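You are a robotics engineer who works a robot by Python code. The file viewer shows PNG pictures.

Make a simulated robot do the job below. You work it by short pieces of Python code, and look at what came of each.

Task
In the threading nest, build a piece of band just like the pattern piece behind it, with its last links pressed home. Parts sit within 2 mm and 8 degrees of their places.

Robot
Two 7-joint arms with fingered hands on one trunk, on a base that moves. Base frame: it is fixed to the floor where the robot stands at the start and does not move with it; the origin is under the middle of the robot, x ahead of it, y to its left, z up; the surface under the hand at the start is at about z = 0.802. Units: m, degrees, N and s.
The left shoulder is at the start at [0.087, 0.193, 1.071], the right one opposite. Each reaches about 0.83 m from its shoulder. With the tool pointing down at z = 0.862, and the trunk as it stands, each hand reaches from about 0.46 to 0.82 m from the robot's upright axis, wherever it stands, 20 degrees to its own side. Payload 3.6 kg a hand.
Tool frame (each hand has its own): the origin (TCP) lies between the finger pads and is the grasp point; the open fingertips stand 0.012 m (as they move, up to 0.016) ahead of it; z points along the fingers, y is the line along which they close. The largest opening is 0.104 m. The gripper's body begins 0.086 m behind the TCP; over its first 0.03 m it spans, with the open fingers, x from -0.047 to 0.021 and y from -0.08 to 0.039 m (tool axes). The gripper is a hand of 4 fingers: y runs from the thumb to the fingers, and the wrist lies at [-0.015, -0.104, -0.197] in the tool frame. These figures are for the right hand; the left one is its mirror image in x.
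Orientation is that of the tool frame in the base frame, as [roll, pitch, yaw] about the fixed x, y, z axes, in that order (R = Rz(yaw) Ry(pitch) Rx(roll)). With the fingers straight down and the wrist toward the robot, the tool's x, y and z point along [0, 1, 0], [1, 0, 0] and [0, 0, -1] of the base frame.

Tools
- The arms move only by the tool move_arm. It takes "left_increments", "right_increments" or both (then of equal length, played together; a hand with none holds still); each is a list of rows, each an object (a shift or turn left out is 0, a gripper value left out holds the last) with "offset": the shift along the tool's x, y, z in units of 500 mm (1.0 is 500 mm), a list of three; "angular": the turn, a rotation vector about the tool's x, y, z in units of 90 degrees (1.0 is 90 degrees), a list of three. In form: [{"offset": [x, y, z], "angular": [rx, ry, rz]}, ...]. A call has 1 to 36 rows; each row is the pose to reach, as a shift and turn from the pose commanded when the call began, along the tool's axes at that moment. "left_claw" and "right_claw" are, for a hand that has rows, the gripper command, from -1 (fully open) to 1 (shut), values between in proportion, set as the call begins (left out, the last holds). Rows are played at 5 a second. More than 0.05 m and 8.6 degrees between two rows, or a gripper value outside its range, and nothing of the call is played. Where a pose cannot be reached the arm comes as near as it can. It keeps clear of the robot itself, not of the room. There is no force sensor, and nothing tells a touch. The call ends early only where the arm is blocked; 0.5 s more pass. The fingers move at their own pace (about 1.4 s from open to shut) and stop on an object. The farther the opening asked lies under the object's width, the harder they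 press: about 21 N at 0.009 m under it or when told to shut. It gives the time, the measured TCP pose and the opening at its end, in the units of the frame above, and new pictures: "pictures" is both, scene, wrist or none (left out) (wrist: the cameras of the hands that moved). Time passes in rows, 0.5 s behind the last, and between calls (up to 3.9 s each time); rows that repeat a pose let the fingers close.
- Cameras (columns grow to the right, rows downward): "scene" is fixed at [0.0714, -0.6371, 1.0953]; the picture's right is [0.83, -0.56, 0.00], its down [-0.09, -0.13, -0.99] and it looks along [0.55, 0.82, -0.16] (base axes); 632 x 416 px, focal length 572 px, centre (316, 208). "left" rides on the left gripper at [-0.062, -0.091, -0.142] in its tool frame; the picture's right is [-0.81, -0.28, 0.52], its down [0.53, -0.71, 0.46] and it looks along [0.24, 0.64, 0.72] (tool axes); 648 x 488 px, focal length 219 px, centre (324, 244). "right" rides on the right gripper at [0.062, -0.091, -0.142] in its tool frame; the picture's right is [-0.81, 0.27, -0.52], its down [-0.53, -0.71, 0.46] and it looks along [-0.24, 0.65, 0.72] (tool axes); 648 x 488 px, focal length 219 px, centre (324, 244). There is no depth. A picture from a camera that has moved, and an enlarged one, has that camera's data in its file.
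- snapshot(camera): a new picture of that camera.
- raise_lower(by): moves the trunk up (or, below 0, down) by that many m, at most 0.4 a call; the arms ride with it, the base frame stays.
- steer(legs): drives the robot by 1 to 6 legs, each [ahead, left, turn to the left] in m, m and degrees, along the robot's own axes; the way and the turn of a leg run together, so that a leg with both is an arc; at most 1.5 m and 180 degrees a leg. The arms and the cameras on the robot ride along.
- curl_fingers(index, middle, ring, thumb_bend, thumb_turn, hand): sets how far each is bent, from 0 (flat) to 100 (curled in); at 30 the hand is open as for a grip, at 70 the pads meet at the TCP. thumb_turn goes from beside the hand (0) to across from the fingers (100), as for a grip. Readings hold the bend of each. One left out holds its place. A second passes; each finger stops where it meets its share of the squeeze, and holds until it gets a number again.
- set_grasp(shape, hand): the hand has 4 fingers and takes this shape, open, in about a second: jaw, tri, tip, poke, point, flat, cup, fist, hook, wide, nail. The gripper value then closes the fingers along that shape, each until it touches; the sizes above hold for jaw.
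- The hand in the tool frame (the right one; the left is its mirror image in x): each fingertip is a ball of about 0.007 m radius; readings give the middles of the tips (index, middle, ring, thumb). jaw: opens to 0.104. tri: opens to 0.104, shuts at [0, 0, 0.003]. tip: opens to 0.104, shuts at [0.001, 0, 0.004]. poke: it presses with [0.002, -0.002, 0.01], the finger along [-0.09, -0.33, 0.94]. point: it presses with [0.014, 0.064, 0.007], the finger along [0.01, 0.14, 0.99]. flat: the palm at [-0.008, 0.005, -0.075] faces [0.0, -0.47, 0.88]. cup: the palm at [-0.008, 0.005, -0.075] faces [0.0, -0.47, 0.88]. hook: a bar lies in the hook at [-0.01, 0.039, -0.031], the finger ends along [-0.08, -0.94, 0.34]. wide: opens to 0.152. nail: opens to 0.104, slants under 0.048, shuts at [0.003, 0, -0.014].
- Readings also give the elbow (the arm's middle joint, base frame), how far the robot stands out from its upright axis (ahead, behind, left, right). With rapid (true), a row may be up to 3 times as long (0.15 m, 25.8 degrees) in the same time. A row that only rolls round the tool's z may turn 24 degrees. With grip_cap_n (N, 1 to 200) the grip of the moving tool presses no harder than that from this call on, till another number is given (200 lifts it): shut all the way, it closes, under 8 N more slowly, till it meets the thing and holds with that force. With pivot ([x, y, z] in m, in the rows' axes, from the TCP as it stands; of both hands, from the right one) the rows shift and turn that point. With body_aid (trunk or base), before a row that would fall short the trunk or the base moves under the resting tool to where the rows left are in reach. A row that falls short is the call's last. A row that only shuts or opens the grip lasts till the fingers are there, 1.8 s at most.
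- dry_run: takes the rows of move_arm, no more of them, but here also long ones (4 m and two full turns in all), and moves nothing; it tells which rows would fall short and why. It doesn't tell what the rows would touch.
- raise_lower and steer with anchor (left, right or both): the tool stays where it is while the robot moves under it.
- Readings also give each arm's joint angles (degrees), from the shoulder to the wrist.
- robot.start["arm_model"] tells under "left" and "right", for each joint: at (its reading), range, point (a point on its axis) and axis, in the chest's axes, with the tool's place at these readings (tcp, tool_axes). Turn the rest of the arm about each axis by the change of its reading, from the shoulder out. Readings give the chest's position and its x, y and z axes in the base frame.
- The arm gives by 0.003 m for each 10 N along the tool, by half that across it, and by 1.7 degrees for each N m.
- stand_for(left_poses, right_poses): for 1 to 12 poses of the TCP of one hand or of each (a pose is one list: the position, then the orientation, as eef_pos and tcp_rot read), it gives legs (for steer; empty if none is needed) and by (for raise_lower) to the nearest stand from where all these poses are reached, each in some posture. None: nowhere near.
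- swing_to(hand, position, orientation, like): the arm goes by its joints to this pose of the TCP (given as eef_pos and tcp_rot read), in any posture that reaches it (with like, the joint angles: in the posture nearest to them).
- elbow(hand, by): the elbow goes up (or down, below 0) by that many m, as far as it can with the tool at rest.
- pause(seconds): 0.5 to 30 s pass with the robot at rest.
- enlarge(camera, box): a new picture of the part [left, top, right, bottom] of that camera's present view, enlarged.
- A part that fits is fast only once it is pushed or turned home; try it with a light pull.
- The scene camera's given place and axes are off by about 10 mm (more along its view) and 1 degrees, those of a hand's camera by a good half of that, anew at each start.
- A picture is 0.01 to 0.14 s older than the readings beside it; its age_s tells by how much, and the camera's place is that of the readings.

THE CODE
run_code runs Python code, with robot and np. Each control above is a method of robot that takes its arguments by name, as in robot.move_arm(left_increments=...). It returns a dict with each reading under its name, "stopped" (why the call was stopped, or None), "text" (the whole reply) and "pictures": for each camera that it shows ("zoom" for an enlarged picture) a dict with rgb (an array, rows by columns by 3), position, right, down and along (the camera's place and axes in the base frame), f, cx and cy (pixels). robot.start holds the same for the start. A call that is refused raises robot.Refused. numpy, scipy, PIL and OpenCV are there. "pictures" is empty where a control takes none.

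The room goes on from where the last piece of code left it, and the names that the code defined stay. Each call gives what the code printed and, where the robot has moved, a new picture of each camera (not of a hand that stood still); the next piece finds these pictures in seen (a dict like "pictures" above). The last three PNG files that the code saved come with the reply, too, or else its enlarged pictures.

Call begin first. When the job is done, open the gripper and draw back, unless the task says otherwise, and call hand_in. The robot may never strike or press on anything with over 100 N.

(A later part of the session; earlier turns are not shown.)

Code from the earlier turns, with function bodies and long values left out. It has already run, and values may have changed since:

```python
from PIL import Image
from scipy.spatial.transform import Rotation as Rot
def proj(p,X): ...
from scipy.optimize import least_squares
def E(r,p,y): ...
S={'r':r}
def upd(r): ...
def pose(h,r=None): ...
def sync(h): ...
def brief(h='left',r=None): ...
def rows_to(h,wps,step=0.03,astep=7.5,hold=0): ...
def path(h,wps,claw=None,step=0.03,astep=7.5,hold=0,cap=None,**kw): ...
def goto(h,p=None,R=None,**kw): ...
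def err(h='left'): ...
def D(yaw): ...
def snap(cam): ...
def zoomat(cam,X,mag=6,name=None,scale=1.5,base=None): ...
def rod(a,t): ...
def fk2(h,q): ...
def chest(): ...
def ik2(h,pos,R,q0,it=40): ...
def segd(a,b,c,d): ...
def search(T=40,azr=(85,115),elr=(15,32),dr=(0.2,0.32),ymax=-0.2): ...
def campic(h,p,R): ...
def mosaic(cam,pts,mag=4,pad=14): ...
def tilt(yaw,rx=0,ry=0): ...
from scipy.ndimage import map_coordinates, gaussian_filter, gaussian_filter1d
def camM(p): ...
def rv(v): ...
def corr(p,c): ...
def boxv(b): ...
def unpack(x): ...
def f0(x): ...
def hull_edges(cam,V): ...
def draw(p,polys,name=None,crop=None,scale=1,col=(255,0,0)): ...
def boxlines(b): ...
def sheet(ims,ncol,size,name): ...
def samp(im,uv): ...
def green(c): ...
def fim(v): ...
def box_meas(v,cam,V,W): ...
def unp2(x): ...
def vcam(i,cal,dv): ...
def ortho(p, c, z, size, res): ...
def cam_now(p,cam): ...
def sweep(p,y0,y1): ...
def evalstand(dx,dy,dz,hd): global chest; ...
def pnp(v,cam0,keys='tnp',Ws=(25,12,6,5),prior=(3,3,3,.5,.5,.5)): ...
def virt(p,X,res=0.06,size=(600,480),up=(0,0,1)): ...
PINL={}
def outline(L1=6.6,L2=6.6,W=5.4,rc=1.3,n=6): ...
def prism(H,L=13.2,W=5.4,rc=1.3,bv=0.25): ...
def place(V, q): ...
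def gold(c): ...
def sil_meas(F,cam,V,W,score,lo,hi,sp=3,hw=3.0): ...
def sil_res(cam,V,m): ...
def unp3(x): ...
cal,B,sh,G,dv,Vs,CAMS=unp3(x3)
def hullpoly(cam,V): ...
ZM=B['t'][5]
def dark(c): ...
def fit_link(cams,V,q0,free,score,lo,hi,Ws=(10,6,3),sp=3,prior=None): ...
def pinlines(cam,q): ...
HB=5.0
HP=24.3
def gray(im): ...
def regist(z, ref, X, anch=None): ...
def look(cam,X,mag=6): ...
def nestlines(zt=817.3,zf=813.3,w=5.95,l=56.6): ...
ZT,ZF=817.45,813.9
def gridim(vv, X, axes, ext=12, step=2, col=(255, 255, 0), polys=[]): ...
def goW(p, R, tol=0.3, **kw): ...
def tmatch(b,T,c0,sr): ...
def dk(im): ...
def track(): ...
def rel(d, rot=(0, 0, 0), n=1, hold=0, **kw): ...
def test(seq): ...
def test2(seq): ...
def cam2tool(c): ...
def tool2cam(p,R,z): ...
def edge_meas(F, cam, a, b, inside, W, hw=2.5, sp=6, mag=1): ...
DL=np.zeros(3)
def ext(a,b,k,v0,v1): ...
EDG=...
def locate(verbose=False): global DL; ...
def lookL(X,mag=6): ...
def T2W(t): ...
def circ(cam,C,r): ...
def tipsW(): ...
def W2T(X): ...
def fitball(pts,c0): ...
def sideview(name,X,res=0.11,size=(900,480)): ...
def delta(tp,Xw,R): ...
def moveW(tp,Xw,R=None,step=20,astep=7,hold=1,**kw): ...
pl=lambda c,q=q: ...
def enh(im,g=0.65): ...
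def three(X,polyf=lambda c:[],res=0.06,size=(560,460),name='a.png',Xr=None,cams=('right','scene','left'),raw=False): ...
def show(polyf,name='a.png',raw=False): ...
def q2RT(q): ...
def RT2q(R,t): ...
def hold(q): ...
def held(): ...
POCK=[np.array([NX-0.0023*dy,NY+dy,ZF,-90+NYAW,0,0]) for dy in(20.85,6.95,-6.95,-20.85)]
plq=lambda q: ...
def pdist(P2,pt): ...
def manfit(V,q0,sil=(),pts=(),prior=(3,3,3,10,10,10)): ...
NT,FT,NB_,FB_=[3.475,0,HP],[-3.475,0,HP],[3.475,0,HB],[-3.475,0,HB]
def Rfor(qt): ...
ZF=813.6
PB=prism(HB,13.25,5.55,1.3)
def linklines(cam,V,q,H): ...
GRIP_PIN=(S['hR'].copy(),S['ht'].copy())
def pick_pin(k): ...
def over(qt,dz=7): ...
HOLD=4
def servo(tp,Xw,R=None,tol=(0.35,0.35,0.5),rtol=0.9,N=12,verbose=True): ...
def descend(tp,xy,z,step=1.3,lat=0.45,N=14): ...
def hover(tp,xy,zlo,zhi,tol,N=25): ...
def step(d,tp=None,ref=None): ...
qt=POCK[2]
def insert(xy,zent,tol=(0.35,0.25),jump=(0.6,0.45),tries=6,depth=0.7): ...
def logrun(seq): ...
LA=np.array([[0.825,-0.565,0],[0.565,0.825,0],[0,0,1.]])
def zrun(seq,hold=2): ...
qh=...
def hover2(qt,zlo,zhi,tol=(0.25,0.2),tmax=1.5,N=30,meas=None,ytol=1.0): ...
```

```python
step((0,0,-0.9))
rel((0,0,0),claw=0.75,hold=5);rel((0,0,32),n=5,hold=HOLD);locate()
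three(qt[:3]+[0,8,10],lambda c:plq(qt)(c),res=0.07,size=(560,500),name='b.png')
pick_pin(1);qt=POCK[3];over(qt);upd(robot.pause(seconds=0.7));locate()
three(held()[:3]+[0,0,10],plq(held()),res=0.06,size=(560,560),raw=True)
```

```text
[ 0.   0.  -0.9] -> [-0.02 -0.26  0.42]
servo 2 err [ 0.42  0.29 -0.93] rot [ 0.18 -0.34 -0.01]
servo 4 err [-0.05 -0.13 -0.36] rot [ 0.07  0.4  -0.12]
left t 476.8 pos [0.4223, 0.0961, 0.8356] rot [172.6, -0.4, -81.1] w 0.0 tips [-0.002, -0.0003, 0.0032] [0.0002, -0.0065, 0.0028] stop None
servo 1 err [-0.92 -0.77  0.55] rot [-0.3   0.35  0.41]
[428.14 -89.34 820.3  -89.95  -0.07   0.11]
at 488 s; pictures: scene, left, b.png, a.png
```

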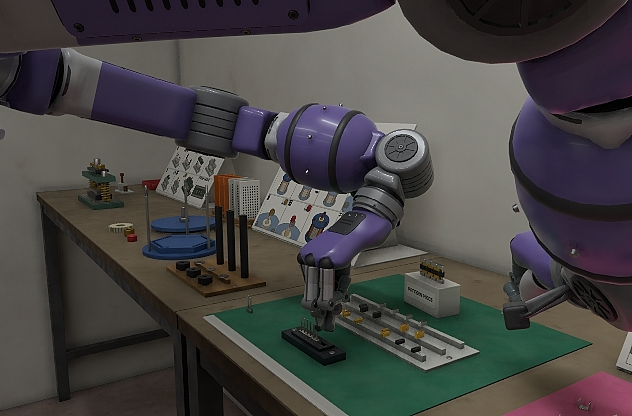

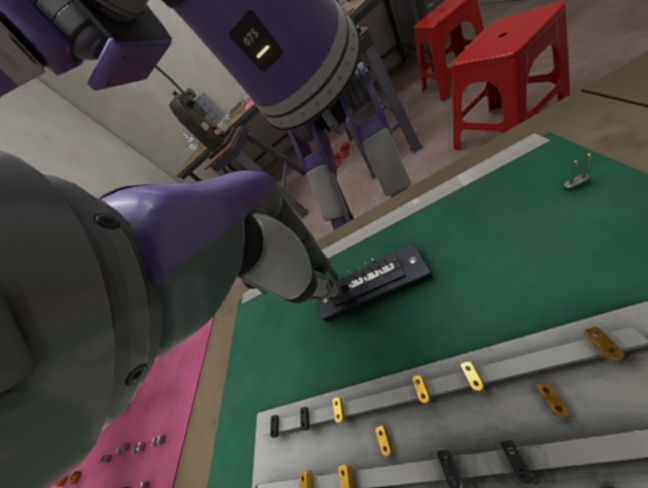

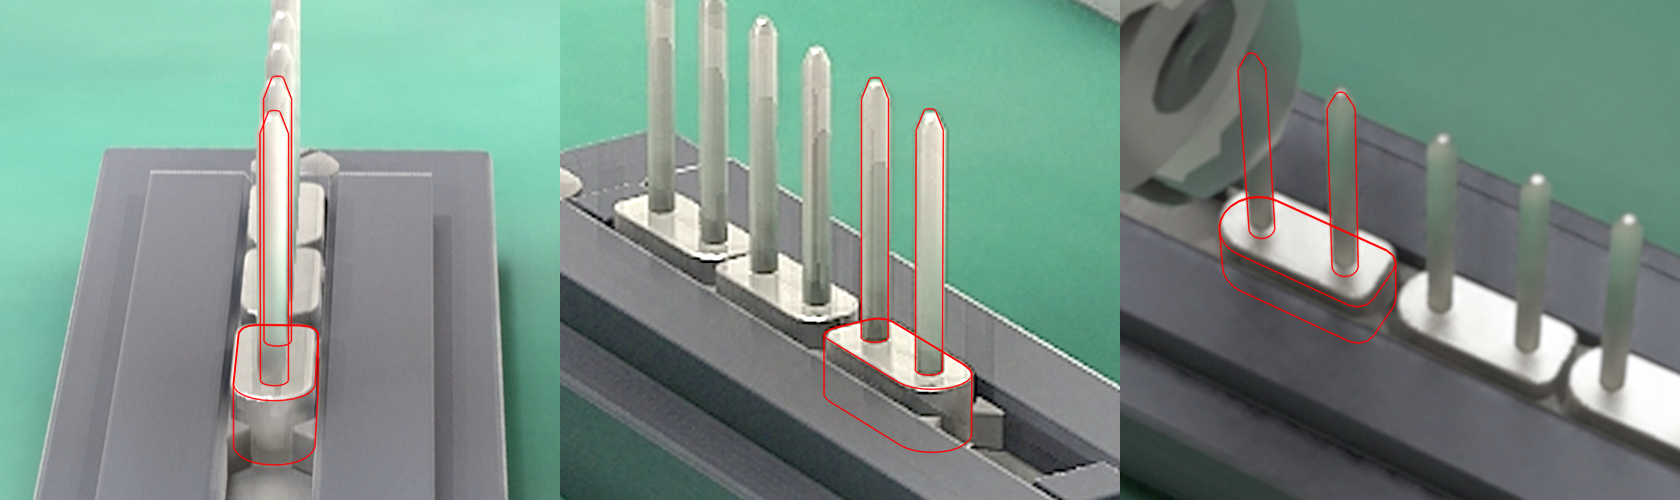

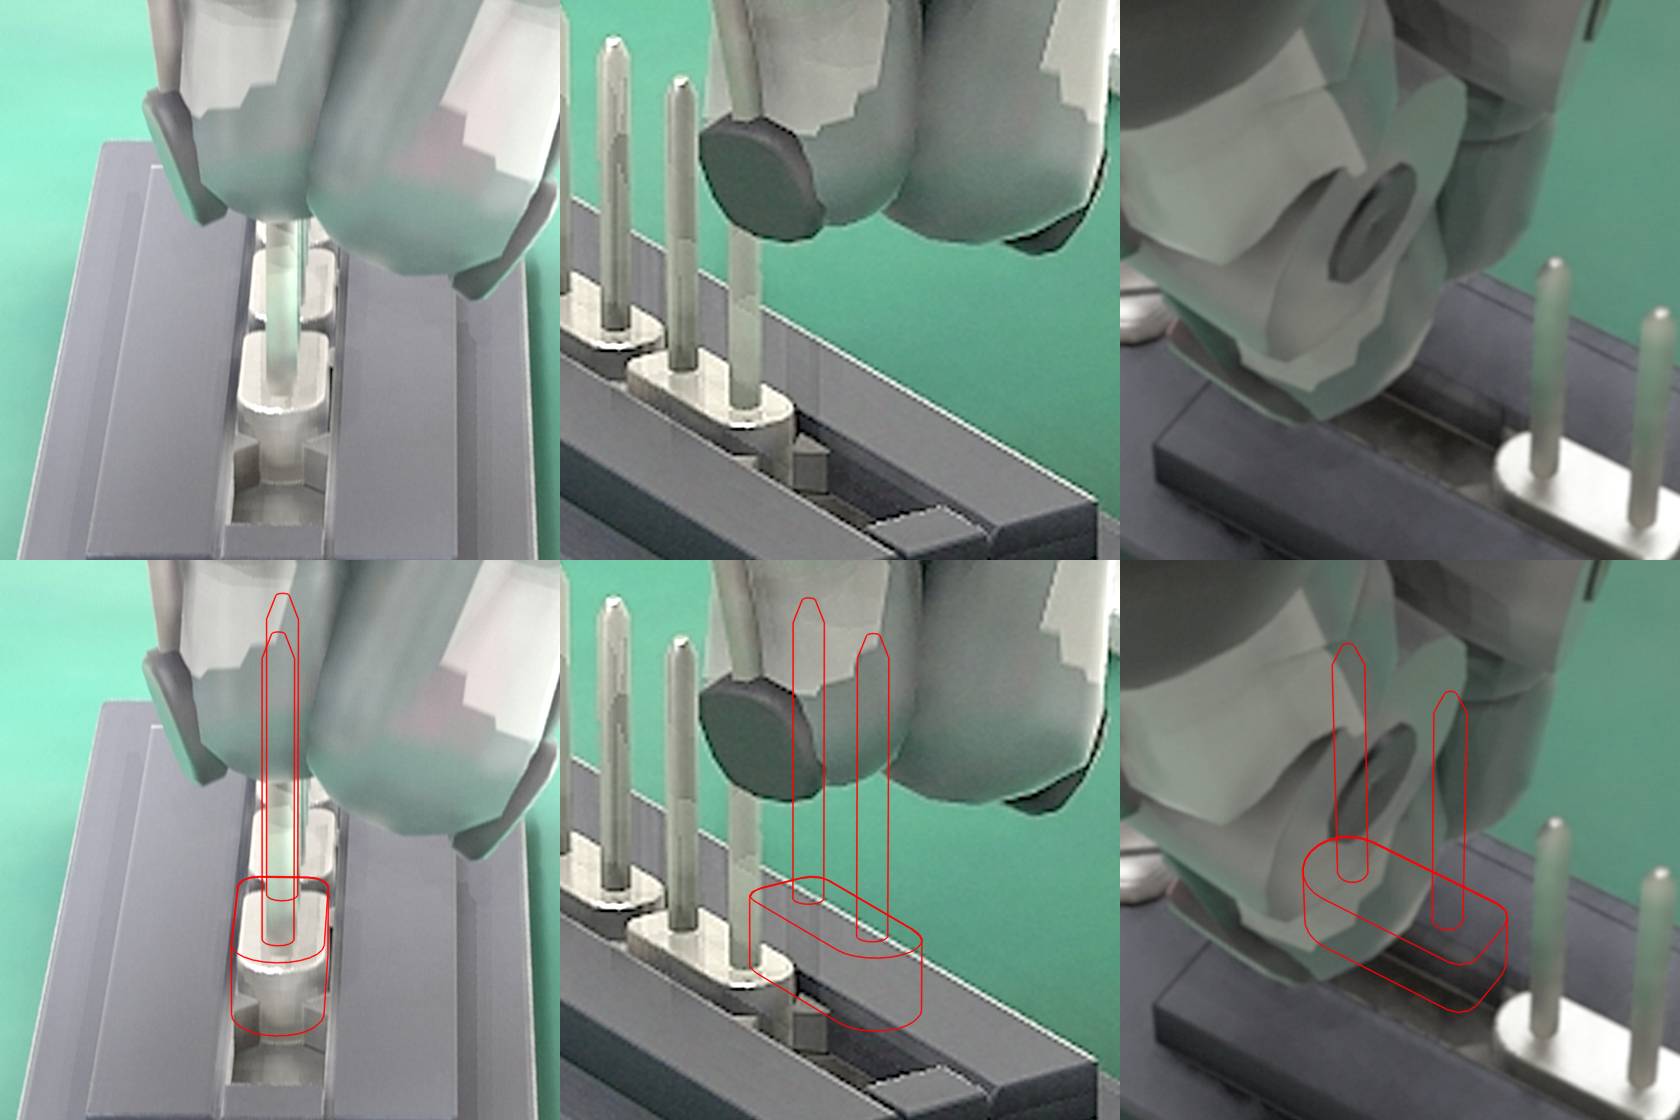

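```python
DL0=np.array([3.0,-0.4,0.6]);DR0=np.array([-0.1,0.4,0.0])
def locate(verbose=False):
    global DL
    z=dict(snap('left'));p,R=pose('left');F=z['rgb'].astype(np.float32)
    tc=p*1e3+DL0;c=np.r_[np.clip(DL-DL0,-1.5,1.5)*0.5,DR0]
    def mk(c): return tool2cam(tc+c[:3],rv(np.radians(c[3:]))@R,z)
    for W in(6,3,1.5):
        cm=mk(c);ms=[];ws=[]
        for k in 'tn':
            V=boxv(B[k]);ctr=V[:4].mean(0)
            for i in range(4):
                a,b=V[i],V[(i+1)%4];n=(a+b)/2-ctr
                if n@(cm['position']-a)<0: m=edge_meas(F,cm,a,b,ctr,W);w=1
                else: m=edge_meas(F,cm,V[4+i],V[4+(i+1)%4],V[4:].mean(0),W);w=0.3 if k!='n' else 0.1
                ms.append(m);ws+= [w]*len(m)
        for e in EDG:
            m=edge_meas(F,cm,e[0]*1e-3,e[1]*1e-3,e[2]*1e-3,W);ms.append(m);ws+=[0.5]*len(m)
        m=np.vstack(ms);ws=np.array(ws)
        def f(c):
            r_=((proj(mk(c),m[:,:3])-m[:,5:7])*m[:,3:5]).sum(1)*ws/0.15;sc=1 if W<2 else 3
            return np.r_[np.sign(r_)*sc*np.sqrt(np.log1p((r_/sc)**2)),c[:3]/1.0,(c[3:]-DR0)/0.2]
        s=least_squares(f,c);c=s.x
    pw=tc+c[:3];Rw=rv(np.radians(c[3:]))@R;DL=pw-p*1e3
    S['pw'],S['Rw'],S['lz']=pw,Rw,mk(c);S['sd']=np.sqrt(np.diag(np.linalg.inv(s.jac.T@s.jac)))[:3]
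    if verbose or np.abs(c[:3]).max()>3.5:print('locate',np.round(pw,2),'DL',np.round(DL,2),'drot',np.round(c[3:],2),[len(x) for x in ms],round(np.median(np.abs(s.fun)),2),'sd',np.round(S['sd'],2))
    assert np.abs(c[:3]).max()<6
    return pw,Rw
print(S['pw']);locate(True)
rel((0,-3,30),n=4,hold=2);rel((0,0,0),claw=0.75,hold=5);locate(True)
q=np.r_[PINL[1],0,0];Rg=q2RT(q)[0]@GRIP_PIN[0].T;C=np.array([-0.5,1.9,3.0])
moveW(C,[q[0],q[1],860],Rg,hold=HOLD);locate(True);moveW(C,[q[0],q[1],ZM+37],Rg,hold=HOLD);locate(True)
three([q[0],q[1],ZM+22],lambda c:plq(q)(c)+[circ(c,T2W(C),0.5)],res=0.09,size=(560,560))
```

```text
[431.25 -89.4  843.48]
locate [431.23 -89.43 843.49] DL [2.03 1.27 1.09] drot [-0.08  0.54  0.08] [84, 12, 0, 0, 16, 0, 11, 10, 20, 45, 67] 0.39 sd [0.02 0.06 0.04]
locate [431.72 -93.4  874.08] DL [3.32 0.7  1.08] drot [-0.13  0.59  0.09] [84, 13, 0, 0, 28, 2, 28, 10, 21, 47, 72] 0.35 sd [0.04 0.07 0.04]
locate [423.08  87.82 860.62] DL [ 2.78 -2.08 -0.48] drot [-0.07  0.24 -0.17] [84, 9, 0, 13, 26, 9, 31, 0, 57, 24, 9] 0.53 sd [0.07 0.05 0.22]
locate [422.5   88.46 843.75] DL [ 3.8  -1.34  1.25] drot [-0.02  0.29 -0.07] [84, 9, 0, 12, 16, 5, 30, 0, 56, 1, 7] 0.4 sd [0.05 0.06 0.26]
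at 499 s; pictures: scene, left, a.png
```

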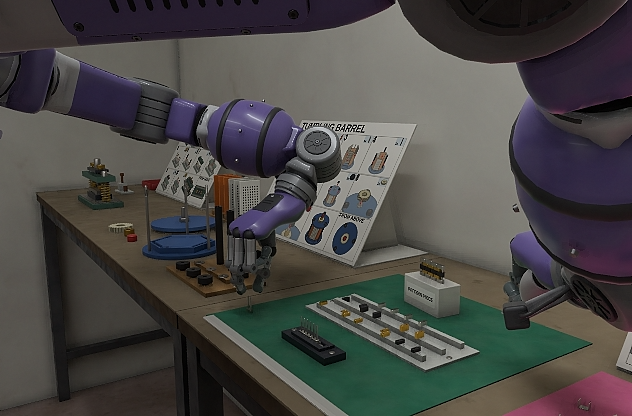

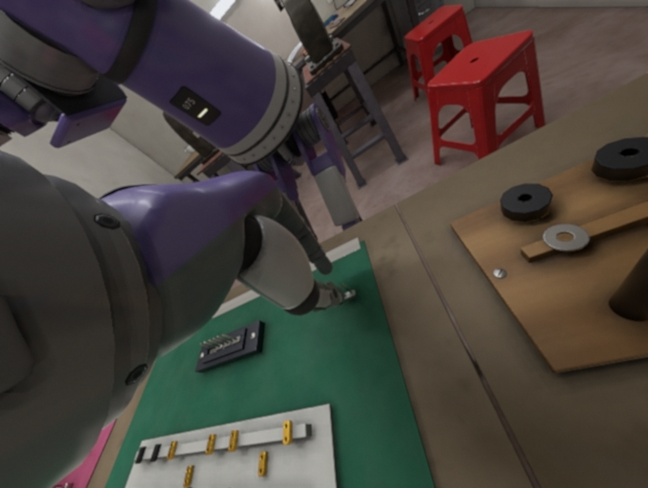

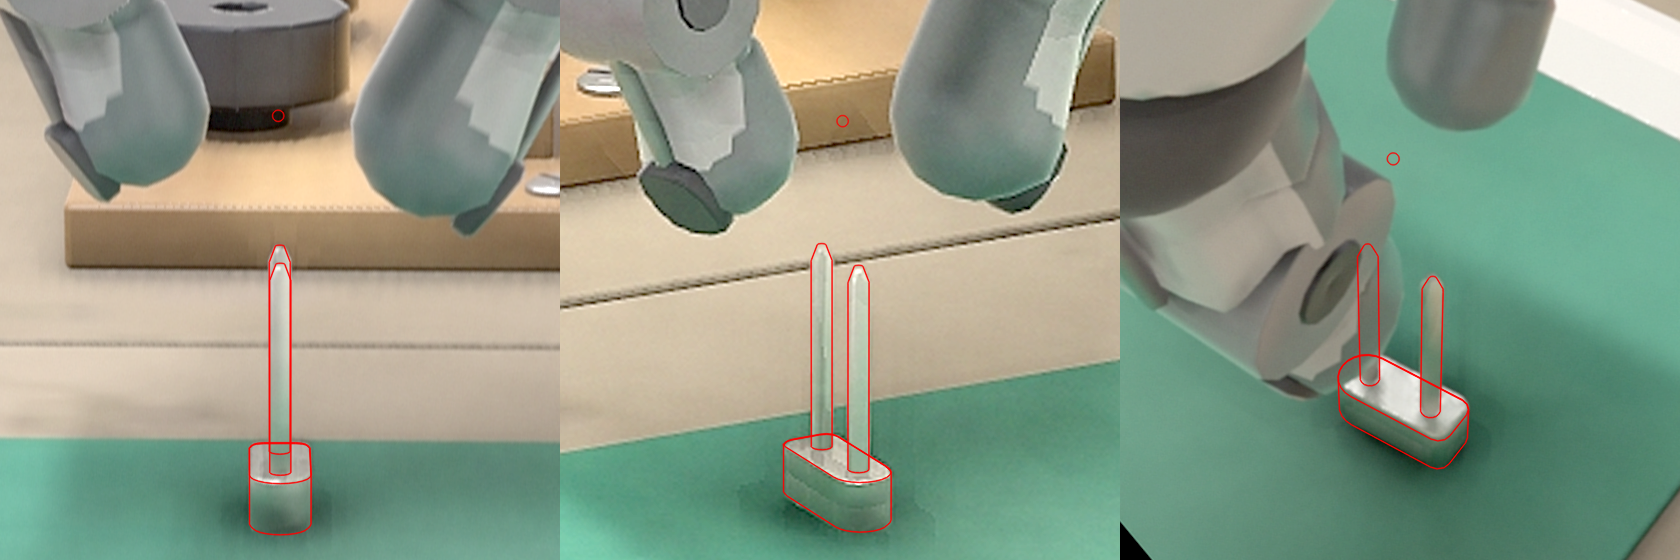

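```python
moveW(C,[q[0],q[1],ZM+17],Rg,step=8,hold=HOLD);servo(C,[q[0],q[1],ZM+15.3],Rg,tol=(0.5,0.45,0.7));locate(True)
three([q[0],q[1],ZM+12],lambda c:plq(q)(c)+[circ(c,T2W(C),0.5)],res=0.07,size=(560,480))
```

```text
locate [422.27  88.74 818.49] DL [ 1.77 -3.16 -4.91] drot [ 0.45  0.63 -0.16] [71, 0, 0, 11, 0, 0, 30, 7, 56, 0, 4] 0.56 sd [0.09 0.15 0.47]
locate [421.57  89.26 820.64] DL [ 1.27 -2.74 -3.96] drot [ 0.38  0.6  -0.15] [73, 0, 0, 11, 0, 0, 31, 8, 55, 0, 4] 0.44 sd [0.09 0.14 0.46]
locate [421.67  87.93 817.68] DL [ 1.67 -2.87 -3.92] drot [ 0.41  0.58 -0.06] [71, 0, 0, 10, 0, 0, 30, 7, 55, 0, 4] 0.44 sd [0.08 0.14 0.46]
locate [422.88  89.76 820.67] DL [ 1.68 -2.14 -3.83] drot [ 0.37  0.51 -0.12] [73, 0, 0, 11, 0, 0, 31, 7, 56, 0, 2] 0.43 sd [0.09 0.14 0.46]
locate [421.92  88.46 818.86] DL [ 0.02 -4.14 -4.64] drot [ 0.43  0.74 -0.15] [71, 0, 0, 10, 0, 0, 31, 7, 56, 0, 4] 0.51 sd [0.09 0.15 0.49]
locate [421.65  88.14 818.92] DL [ 1.15 -3.76 -3.68] drot [ 0.27  0.75 -0.22] [72, 0, 0, 11, 0, 0, 32, 7, 55, 0, 4] 0.47 sd [0.08 0.14 0.47]
locate [422.96  88.1  820.16] DL [ 1.16 -2.9  -4.34] drot [ 0.42  0.56 -0.25] [73, 0, 0, 11, 0, 0, 31, 7, 56, 0, 4] 0.43 sd [0.09 0.14 0.46]
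servo 12 err [ 0.31 -1.16 -1.61] rot [ 0.39  0.37 -0.04]
locate [422.94  88.04 820.04] DL [ 1.14 -2.96 -4.46] drot [ 0.44  0.53 -0.25] [73, 0, 0, 10, 0, 0, 31, 7, 56, 0, 4] 0.42 sd [0.09 0.14 0.47]
at 513 s; pictures: scene, left, a.png
```

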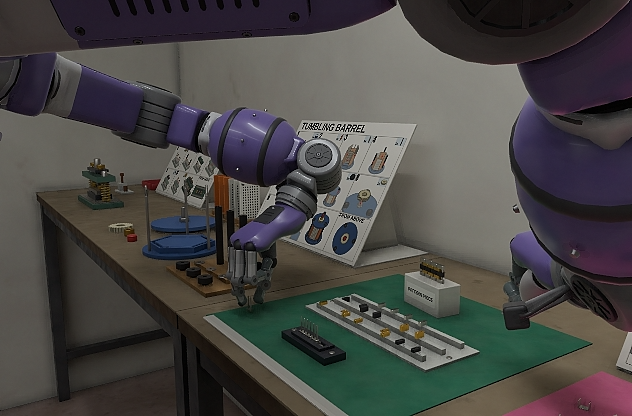

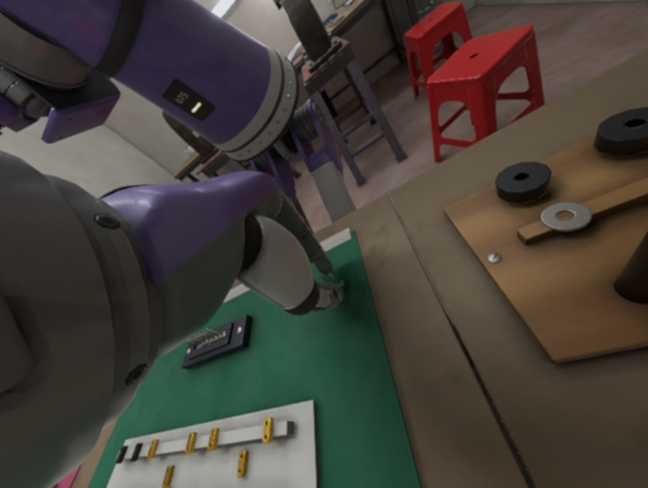

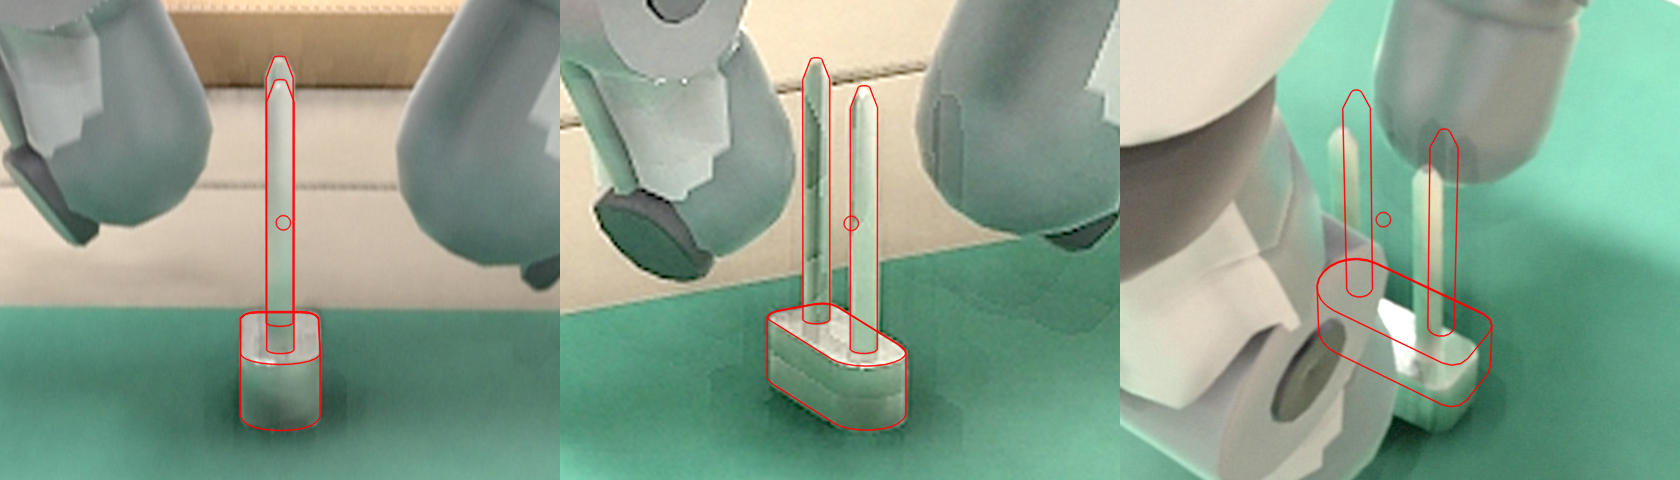

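```python
rel((-1.7,0.2,-3.8),hold=HOLD);brief()
three([q[0],q[1],ZM+12],lambda c:plq(q)(c)+[circ(c,np.array([q[0],q[1],ZM+15.3]),0.5)],res=0.07,size=(560,480),cams=('right','scene'))
```

```text
left t 514.5 pos [0.4199, 0.0927, 0.8207] rot [173.2, -0.7, -80.8] w 0.0116 tips [-0.0004, 0.0146, 0.0036] [-0.0008, -0.0135, 0.0031] stop None
at 515 s; pictures: scene, left, a.png
```

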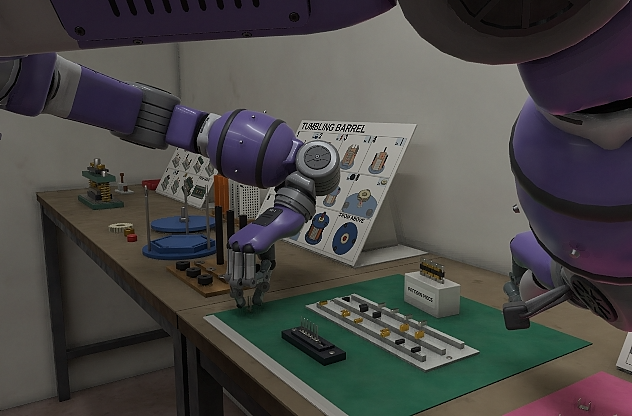

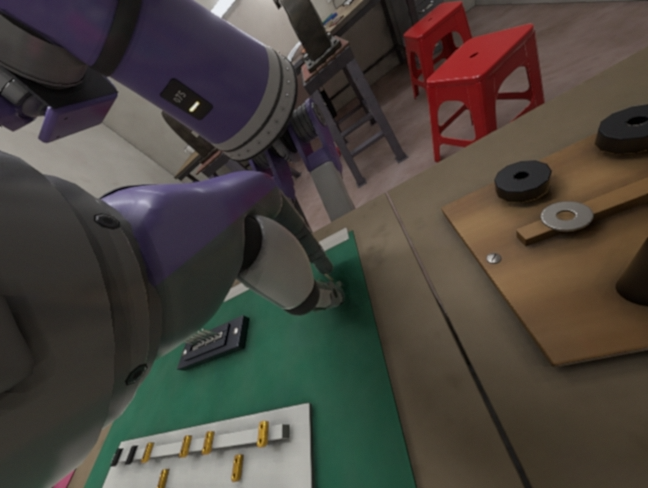

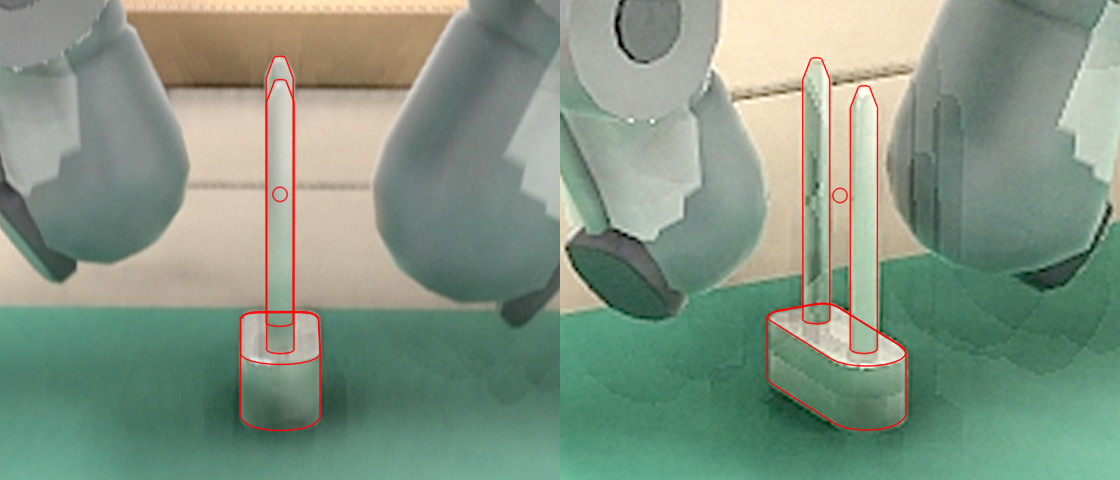

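```python
rel((0,-1.3,0),hold=HOLD);brief()
three([q[0],q[1],ZM+12],lambda c:plq(q)(c)+[circ(c,np.array([q[0],q[1],ZM+15.3]),0.5)],res=0.07,size=(560,480),cams=('right','scene'))
```

```text
left t 515.6 pos [0.4191, 0.091, 0.8212] rot [173.2, -0.7, -80.9] w 0.0116 tips [-0.0004, 0.0146, 0.0036] [-0.0008, -0.0135, 0.0031] stop None
at 516 s; pictures: scene, a.png
```

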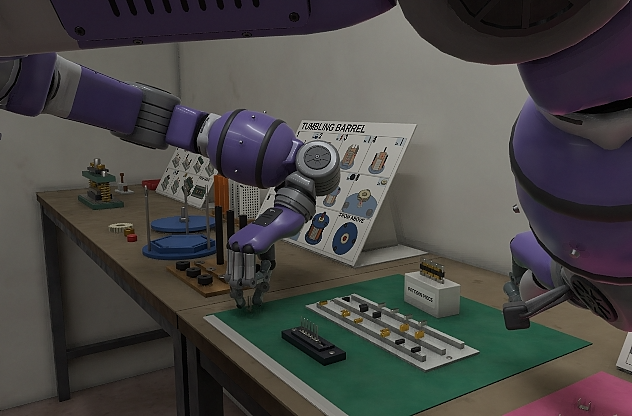

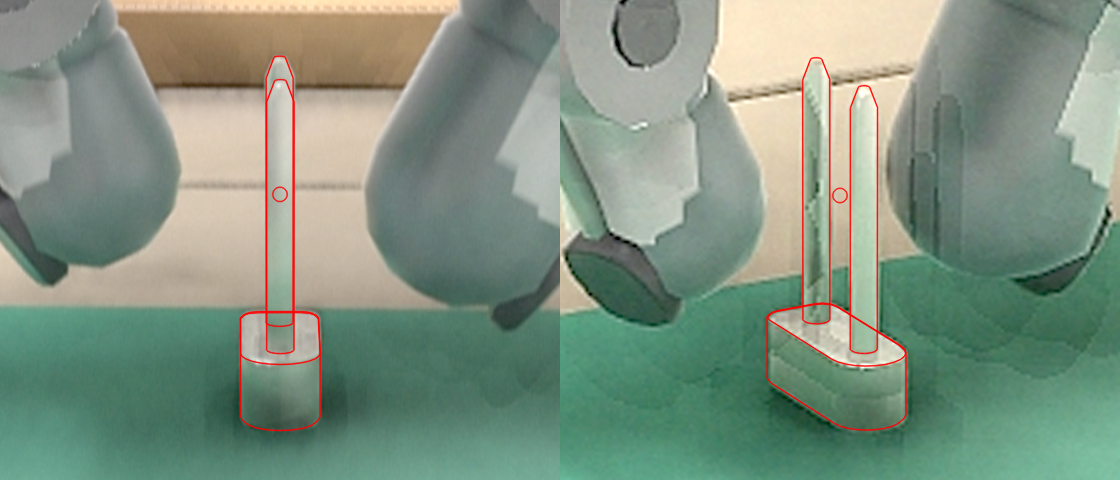

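```python
rel((0,0,0),claw=1,hold=9,cap=5);brief()
S['hR'],S['ht']=GRIP_PIN[0].copy(),GRIP_PIN[1]+[0,0,2.5]
rel((0,0,42),n=6,hold=2);locate(True)
qt=POCK[3];over(qt);upd(robot.pause(seconds=0.7));locate(True)
three(held()[:3]+[0,0,10],plq(held()),res=0.06,size=(560,560),raw=True)
```

```text
left t 518.0 pos [0.4192, 0.091, 0.8212] rot [173.2, -0.7, -80.8] w 0.0002 tips [-0.001, 0.0069, 0.0039] [0.0008, -0.0045, 0.0026] stop None
locate [422.38  88.46 863.46] DL [ 2.38 -1.74  0.26] drot [-0.08  0.34 -0.15] [84, 10, 0, 12, 26, 9, 31, 0, 57, 26, 9] 0.52 sd [0.07 0.05 0.23]
servo 2 err [ 0.48 -0.37  0.7 ] rot [-0.32  0.02  0.32]
[426.61 -89.83 819.48 -90.06  -0.42  -0.02]
locate [429.35 -89.99 838.05] DL [3.25 1.01 0.95] drot [-0.22  0.49 -0.  ] [82, 11, 0, 0, 14, 0, 4, 10, 18, 43, 67] 0.42 sd [0.02 0.06 0.04]
at 526 s; pictures: scene, left, a.png
```

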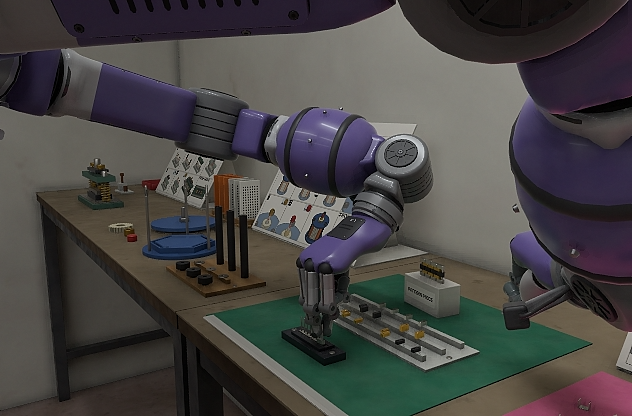

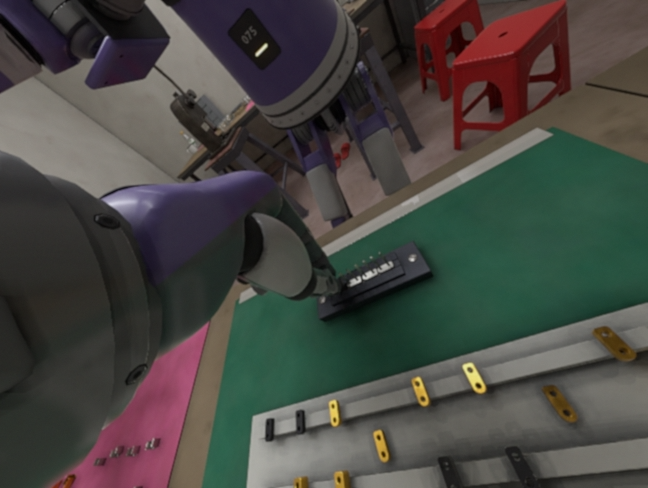

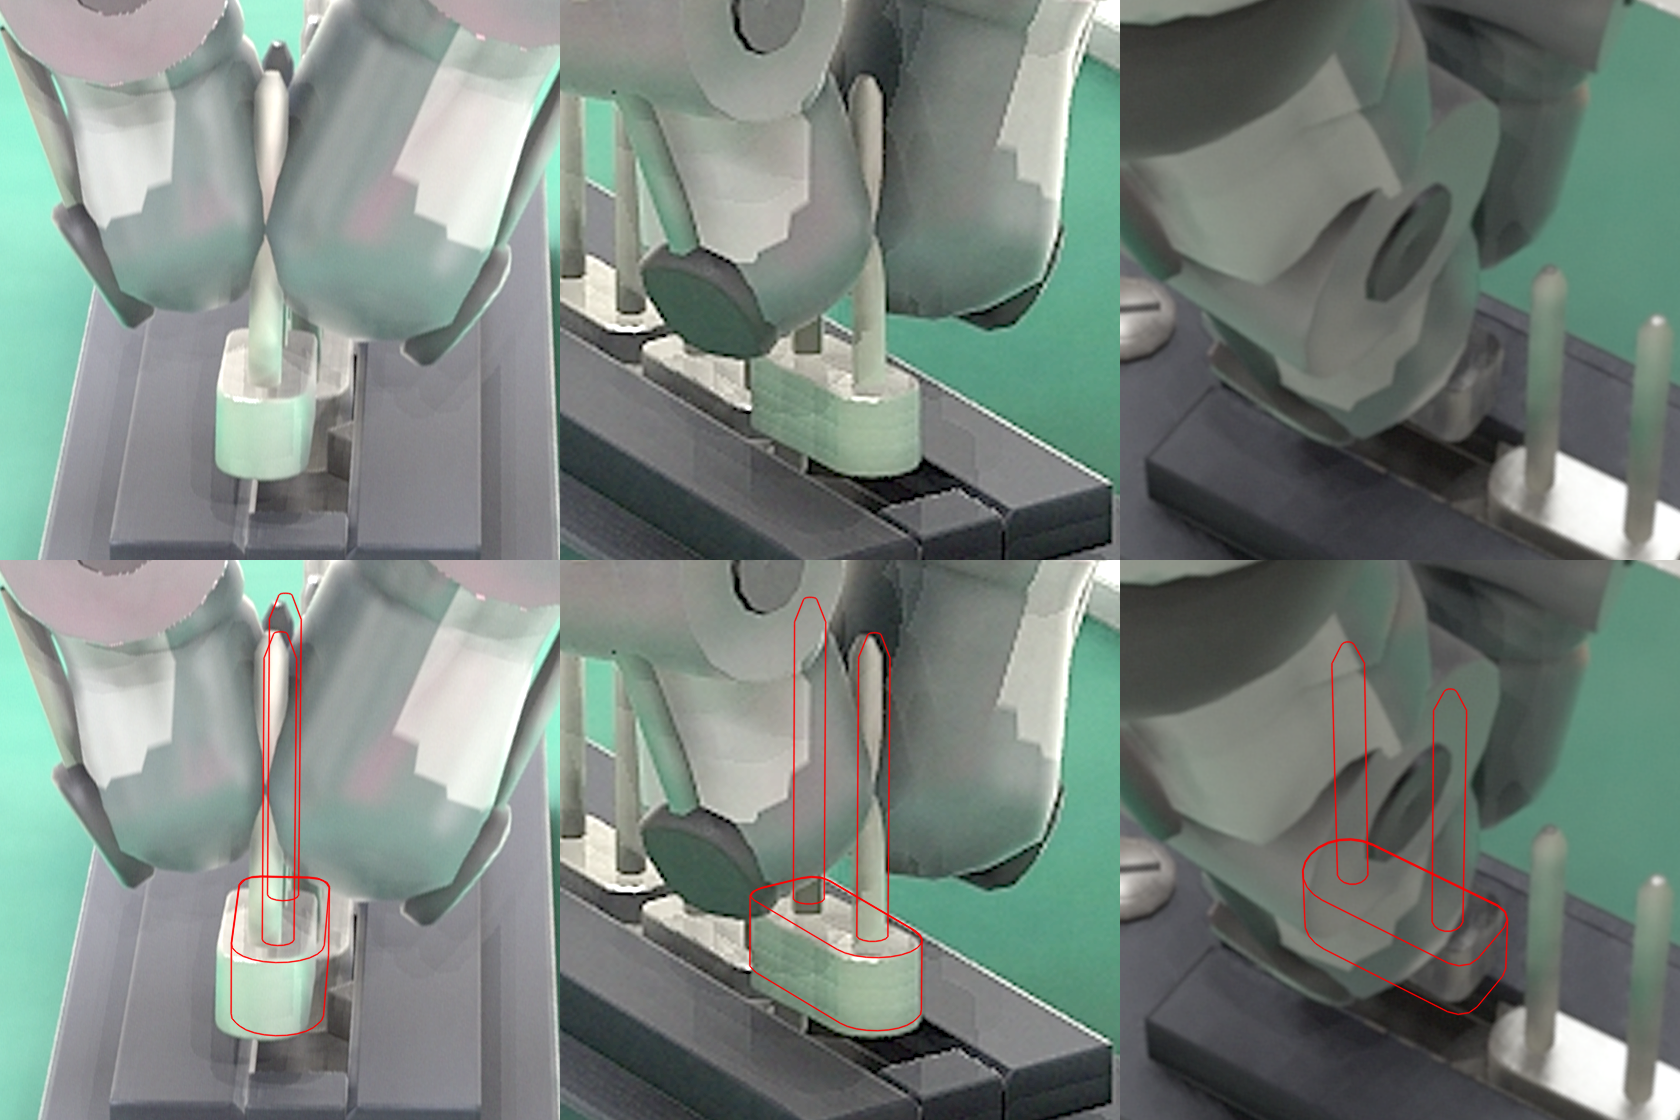

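```python
qh=manfit(PB,held(),sil=[(0,217,400),(0,216,455),(0,260,479),(0,318,370),(0,308,455),(1,191,380),(1,192,415),(1,359,400),(1,359,450),(1,315,477),(1,240,450),(2,384,350),(2,376,400),(2,335,442),(2,305,428)],
 pts=[(0,NT,272,73),(0,FT,277,42),(0,NB_,264,382),(1,NT,306,76),(1,NB_,311,386),(1,FB_,247,348)])
hold(qh);qt=POCK[3]-[0,0.1,0,0,0,0]
servo(S['ht'],[qt[0],qt[1],ZT+2.5],Rfor(qt),tol=(0.8,0.8,0.8),rtol=0.8)
hover2(qt,817.6,818.7)
three(held()[:3]+[0,0,8],lambda c:plq(held())(c),res=0.06,size=(560,560))
```

```text
fit [425.87 -90.91 819.71 -90.96  -1.07  -2.66] res [ 0.3  0.3  0.6 -0.9  1.3  1.8  2.4  0.1  0.5 -0.4 -0.5 -3.4 -0.1 -0.1  3.8 -1.3 -0.1  0.7 -2.6 -0.   1.6  0.6  0.2 -1.7 -4.3  0.3  0.7]
servo 1 err [ 0.11 -0.63  0.4 ] rot [ 0.09 -0.12  0.13]
hover 4 err [-0.06 -0.01  0.58] tilt [-0.05  1.13  0.12]
at 532 s; pictures: scene, a.png
```

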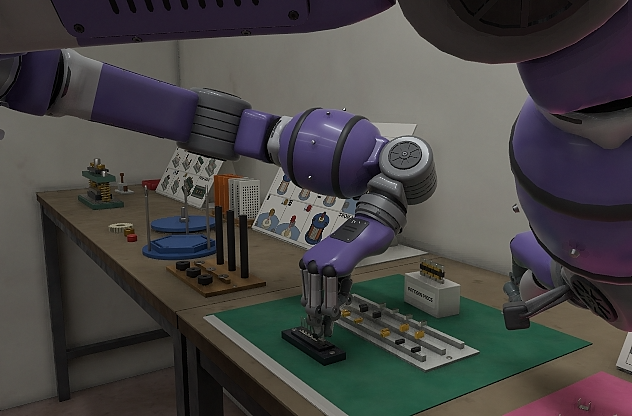

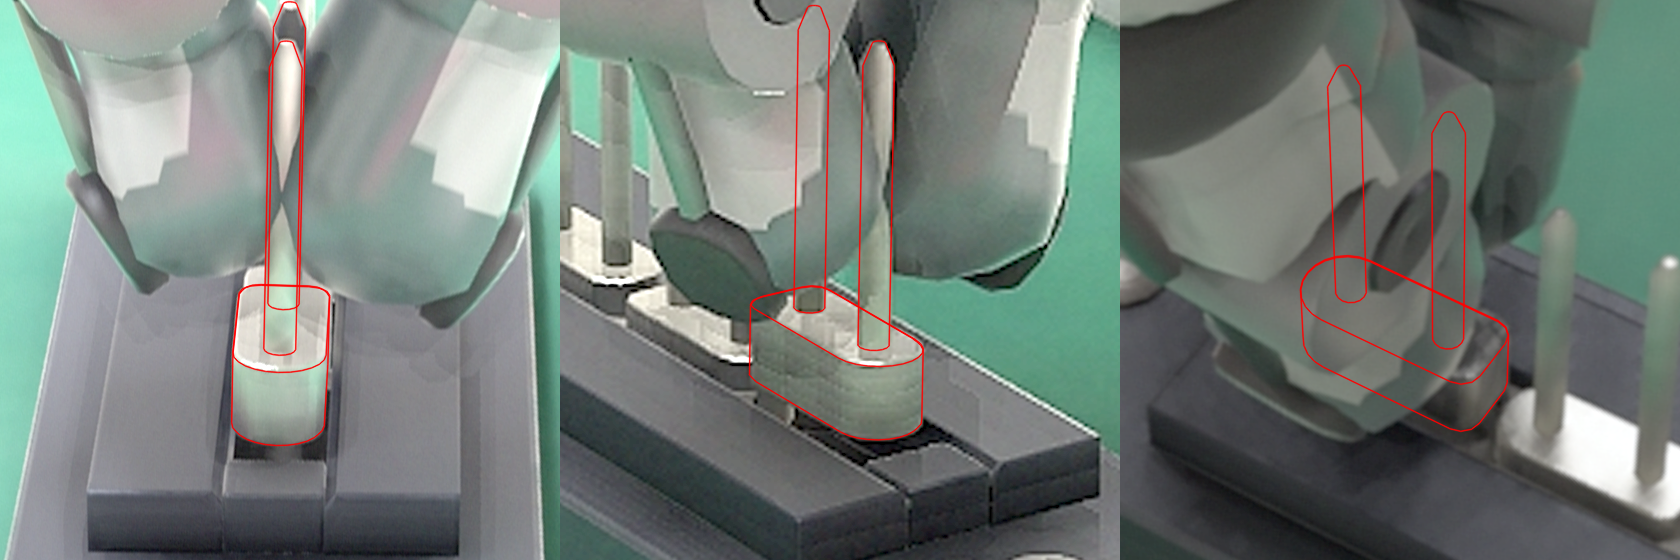

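```python
step((0,0,-3.3))
three(held()[:3]+[0,0,8],lambda c:plq(held())(c),res=0.06,size=(560,560))
```

```text
[ 0.   0.  -3.3] -> [-0.12  0.02  1.57]
at 533 s; pictures: scene, left, a.png
```

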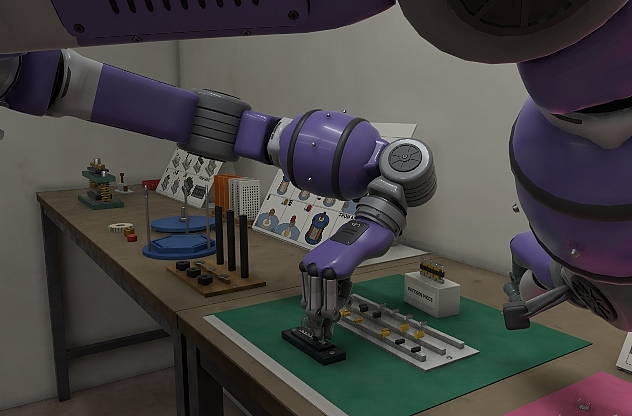

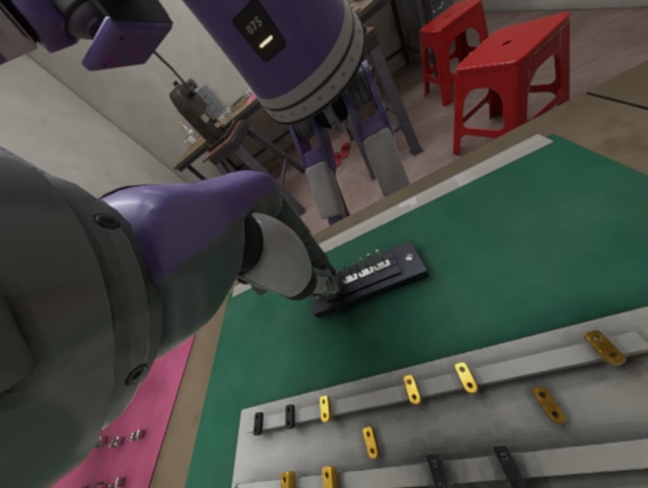

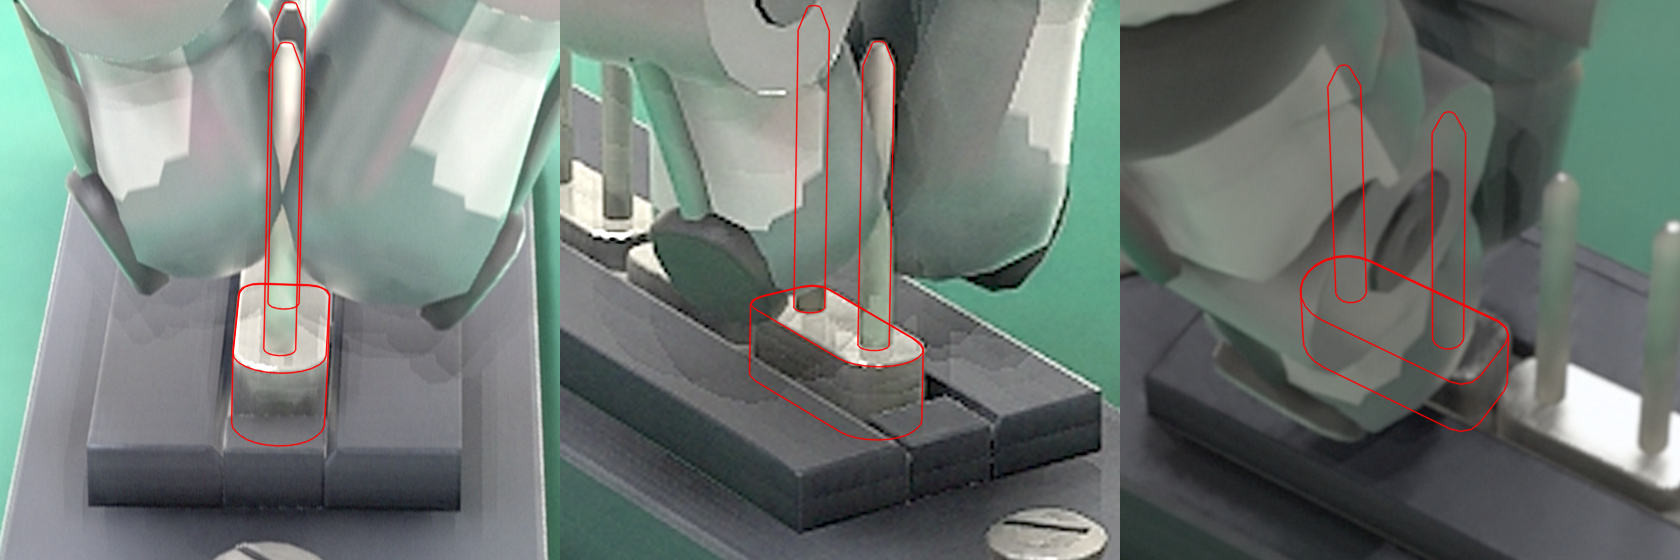

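```python
step((0,0,-1.1))
rel((0,0,0),claw=0.75,hold=5);rel((0,0,40),n=5,hold=2);locate()
moveW(C,[440,-110,885],D(-90),hold=HOLD)
def pinhull(cam,x,y,z0=None,z1=None):
    a=np.linspace(0,2*np.pi,16,endpoint=False)
    V=np.vstack([np.c_[x+r_*np.cos(a),y+r_*np.sin(a),np.full(16,z)] for r_,z in((1.0,z0 or ZF+HB),(1.0,ZF+HP-1.5),(0.42,ZF+HP))])*1e-3;return V
PINS=np.array([[p_[0],p_[1]+s_] for p_ in POCK for s_ in(3.475,-3.475)])
def pinpolys(c,z0=None): return [hullpoly(c,pinhull(c,*p_,z0)) for p_ in PINS]
X=np.array([428,-68.3,828.])
zr=look('right',X);zs=look('scene',X);zl=lookL(X)
def measure_pins(z0,z1,zs,zr):
    # pin axis from bright-band centre in the scene view, x from the right view of the nearest pin
    vs_=virt(zs,np.array([428,-68.3,832])*1e-3,0.05,(900,800));F=vs_['rgb'].astype(np.float32);ys=[]
    for x,y in PINS:
        Z=np.linspace(z0,z1,20);uv=proj(vs_,np.c_[np.full(20,x),np.full(20,y),Z]*1e-3);s_=np.arange(-32,32.1,0.5)
        pr=samp(F,uv[:,None]+s_[None,:,None]*np.array([1,0])).mean(0);g=np.linalg.norm(np.gradient(gaussian_filter1d(pr,2,axis=0),axis=0),axis=1)
        sc=[max(g[64+k-w]+g[64+k+w] for w in(39,40,41,42)) for k in range(-20,21)];k=np.argmax(sc)-20
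        dy=proj(vs_,np.array([x,y+1,832])*1e-3)[0]-proj(vs_,np.array([x,y,832])*1e-3)[0];ys.append(k*0.5/dy)
    return np.array(ys)
dy=measure_pins(831,836,zs,zr);print(dy)
vs=[virt(zr,X*1e-3,0.06,(300,700)),virt(zs,X*1e-3,0.065,(650,700)),virt(zl,X*1e-3,0.08,(730,700))]
Image.fromarray(np.hstack([draw(dict(v,rgb=enh(v['rgb'],0.8)),pinpolys(v)) for v in vs])).save('a.png')
```

```text
[ 0.   0.  -1.1] -> [-0.05  0.05  0.22]
[ 0.54  0.39  0.71  0.61  0.09  0.05 -0.18 -0.22]
at 539 s; pictures: scene, left, a.png
```

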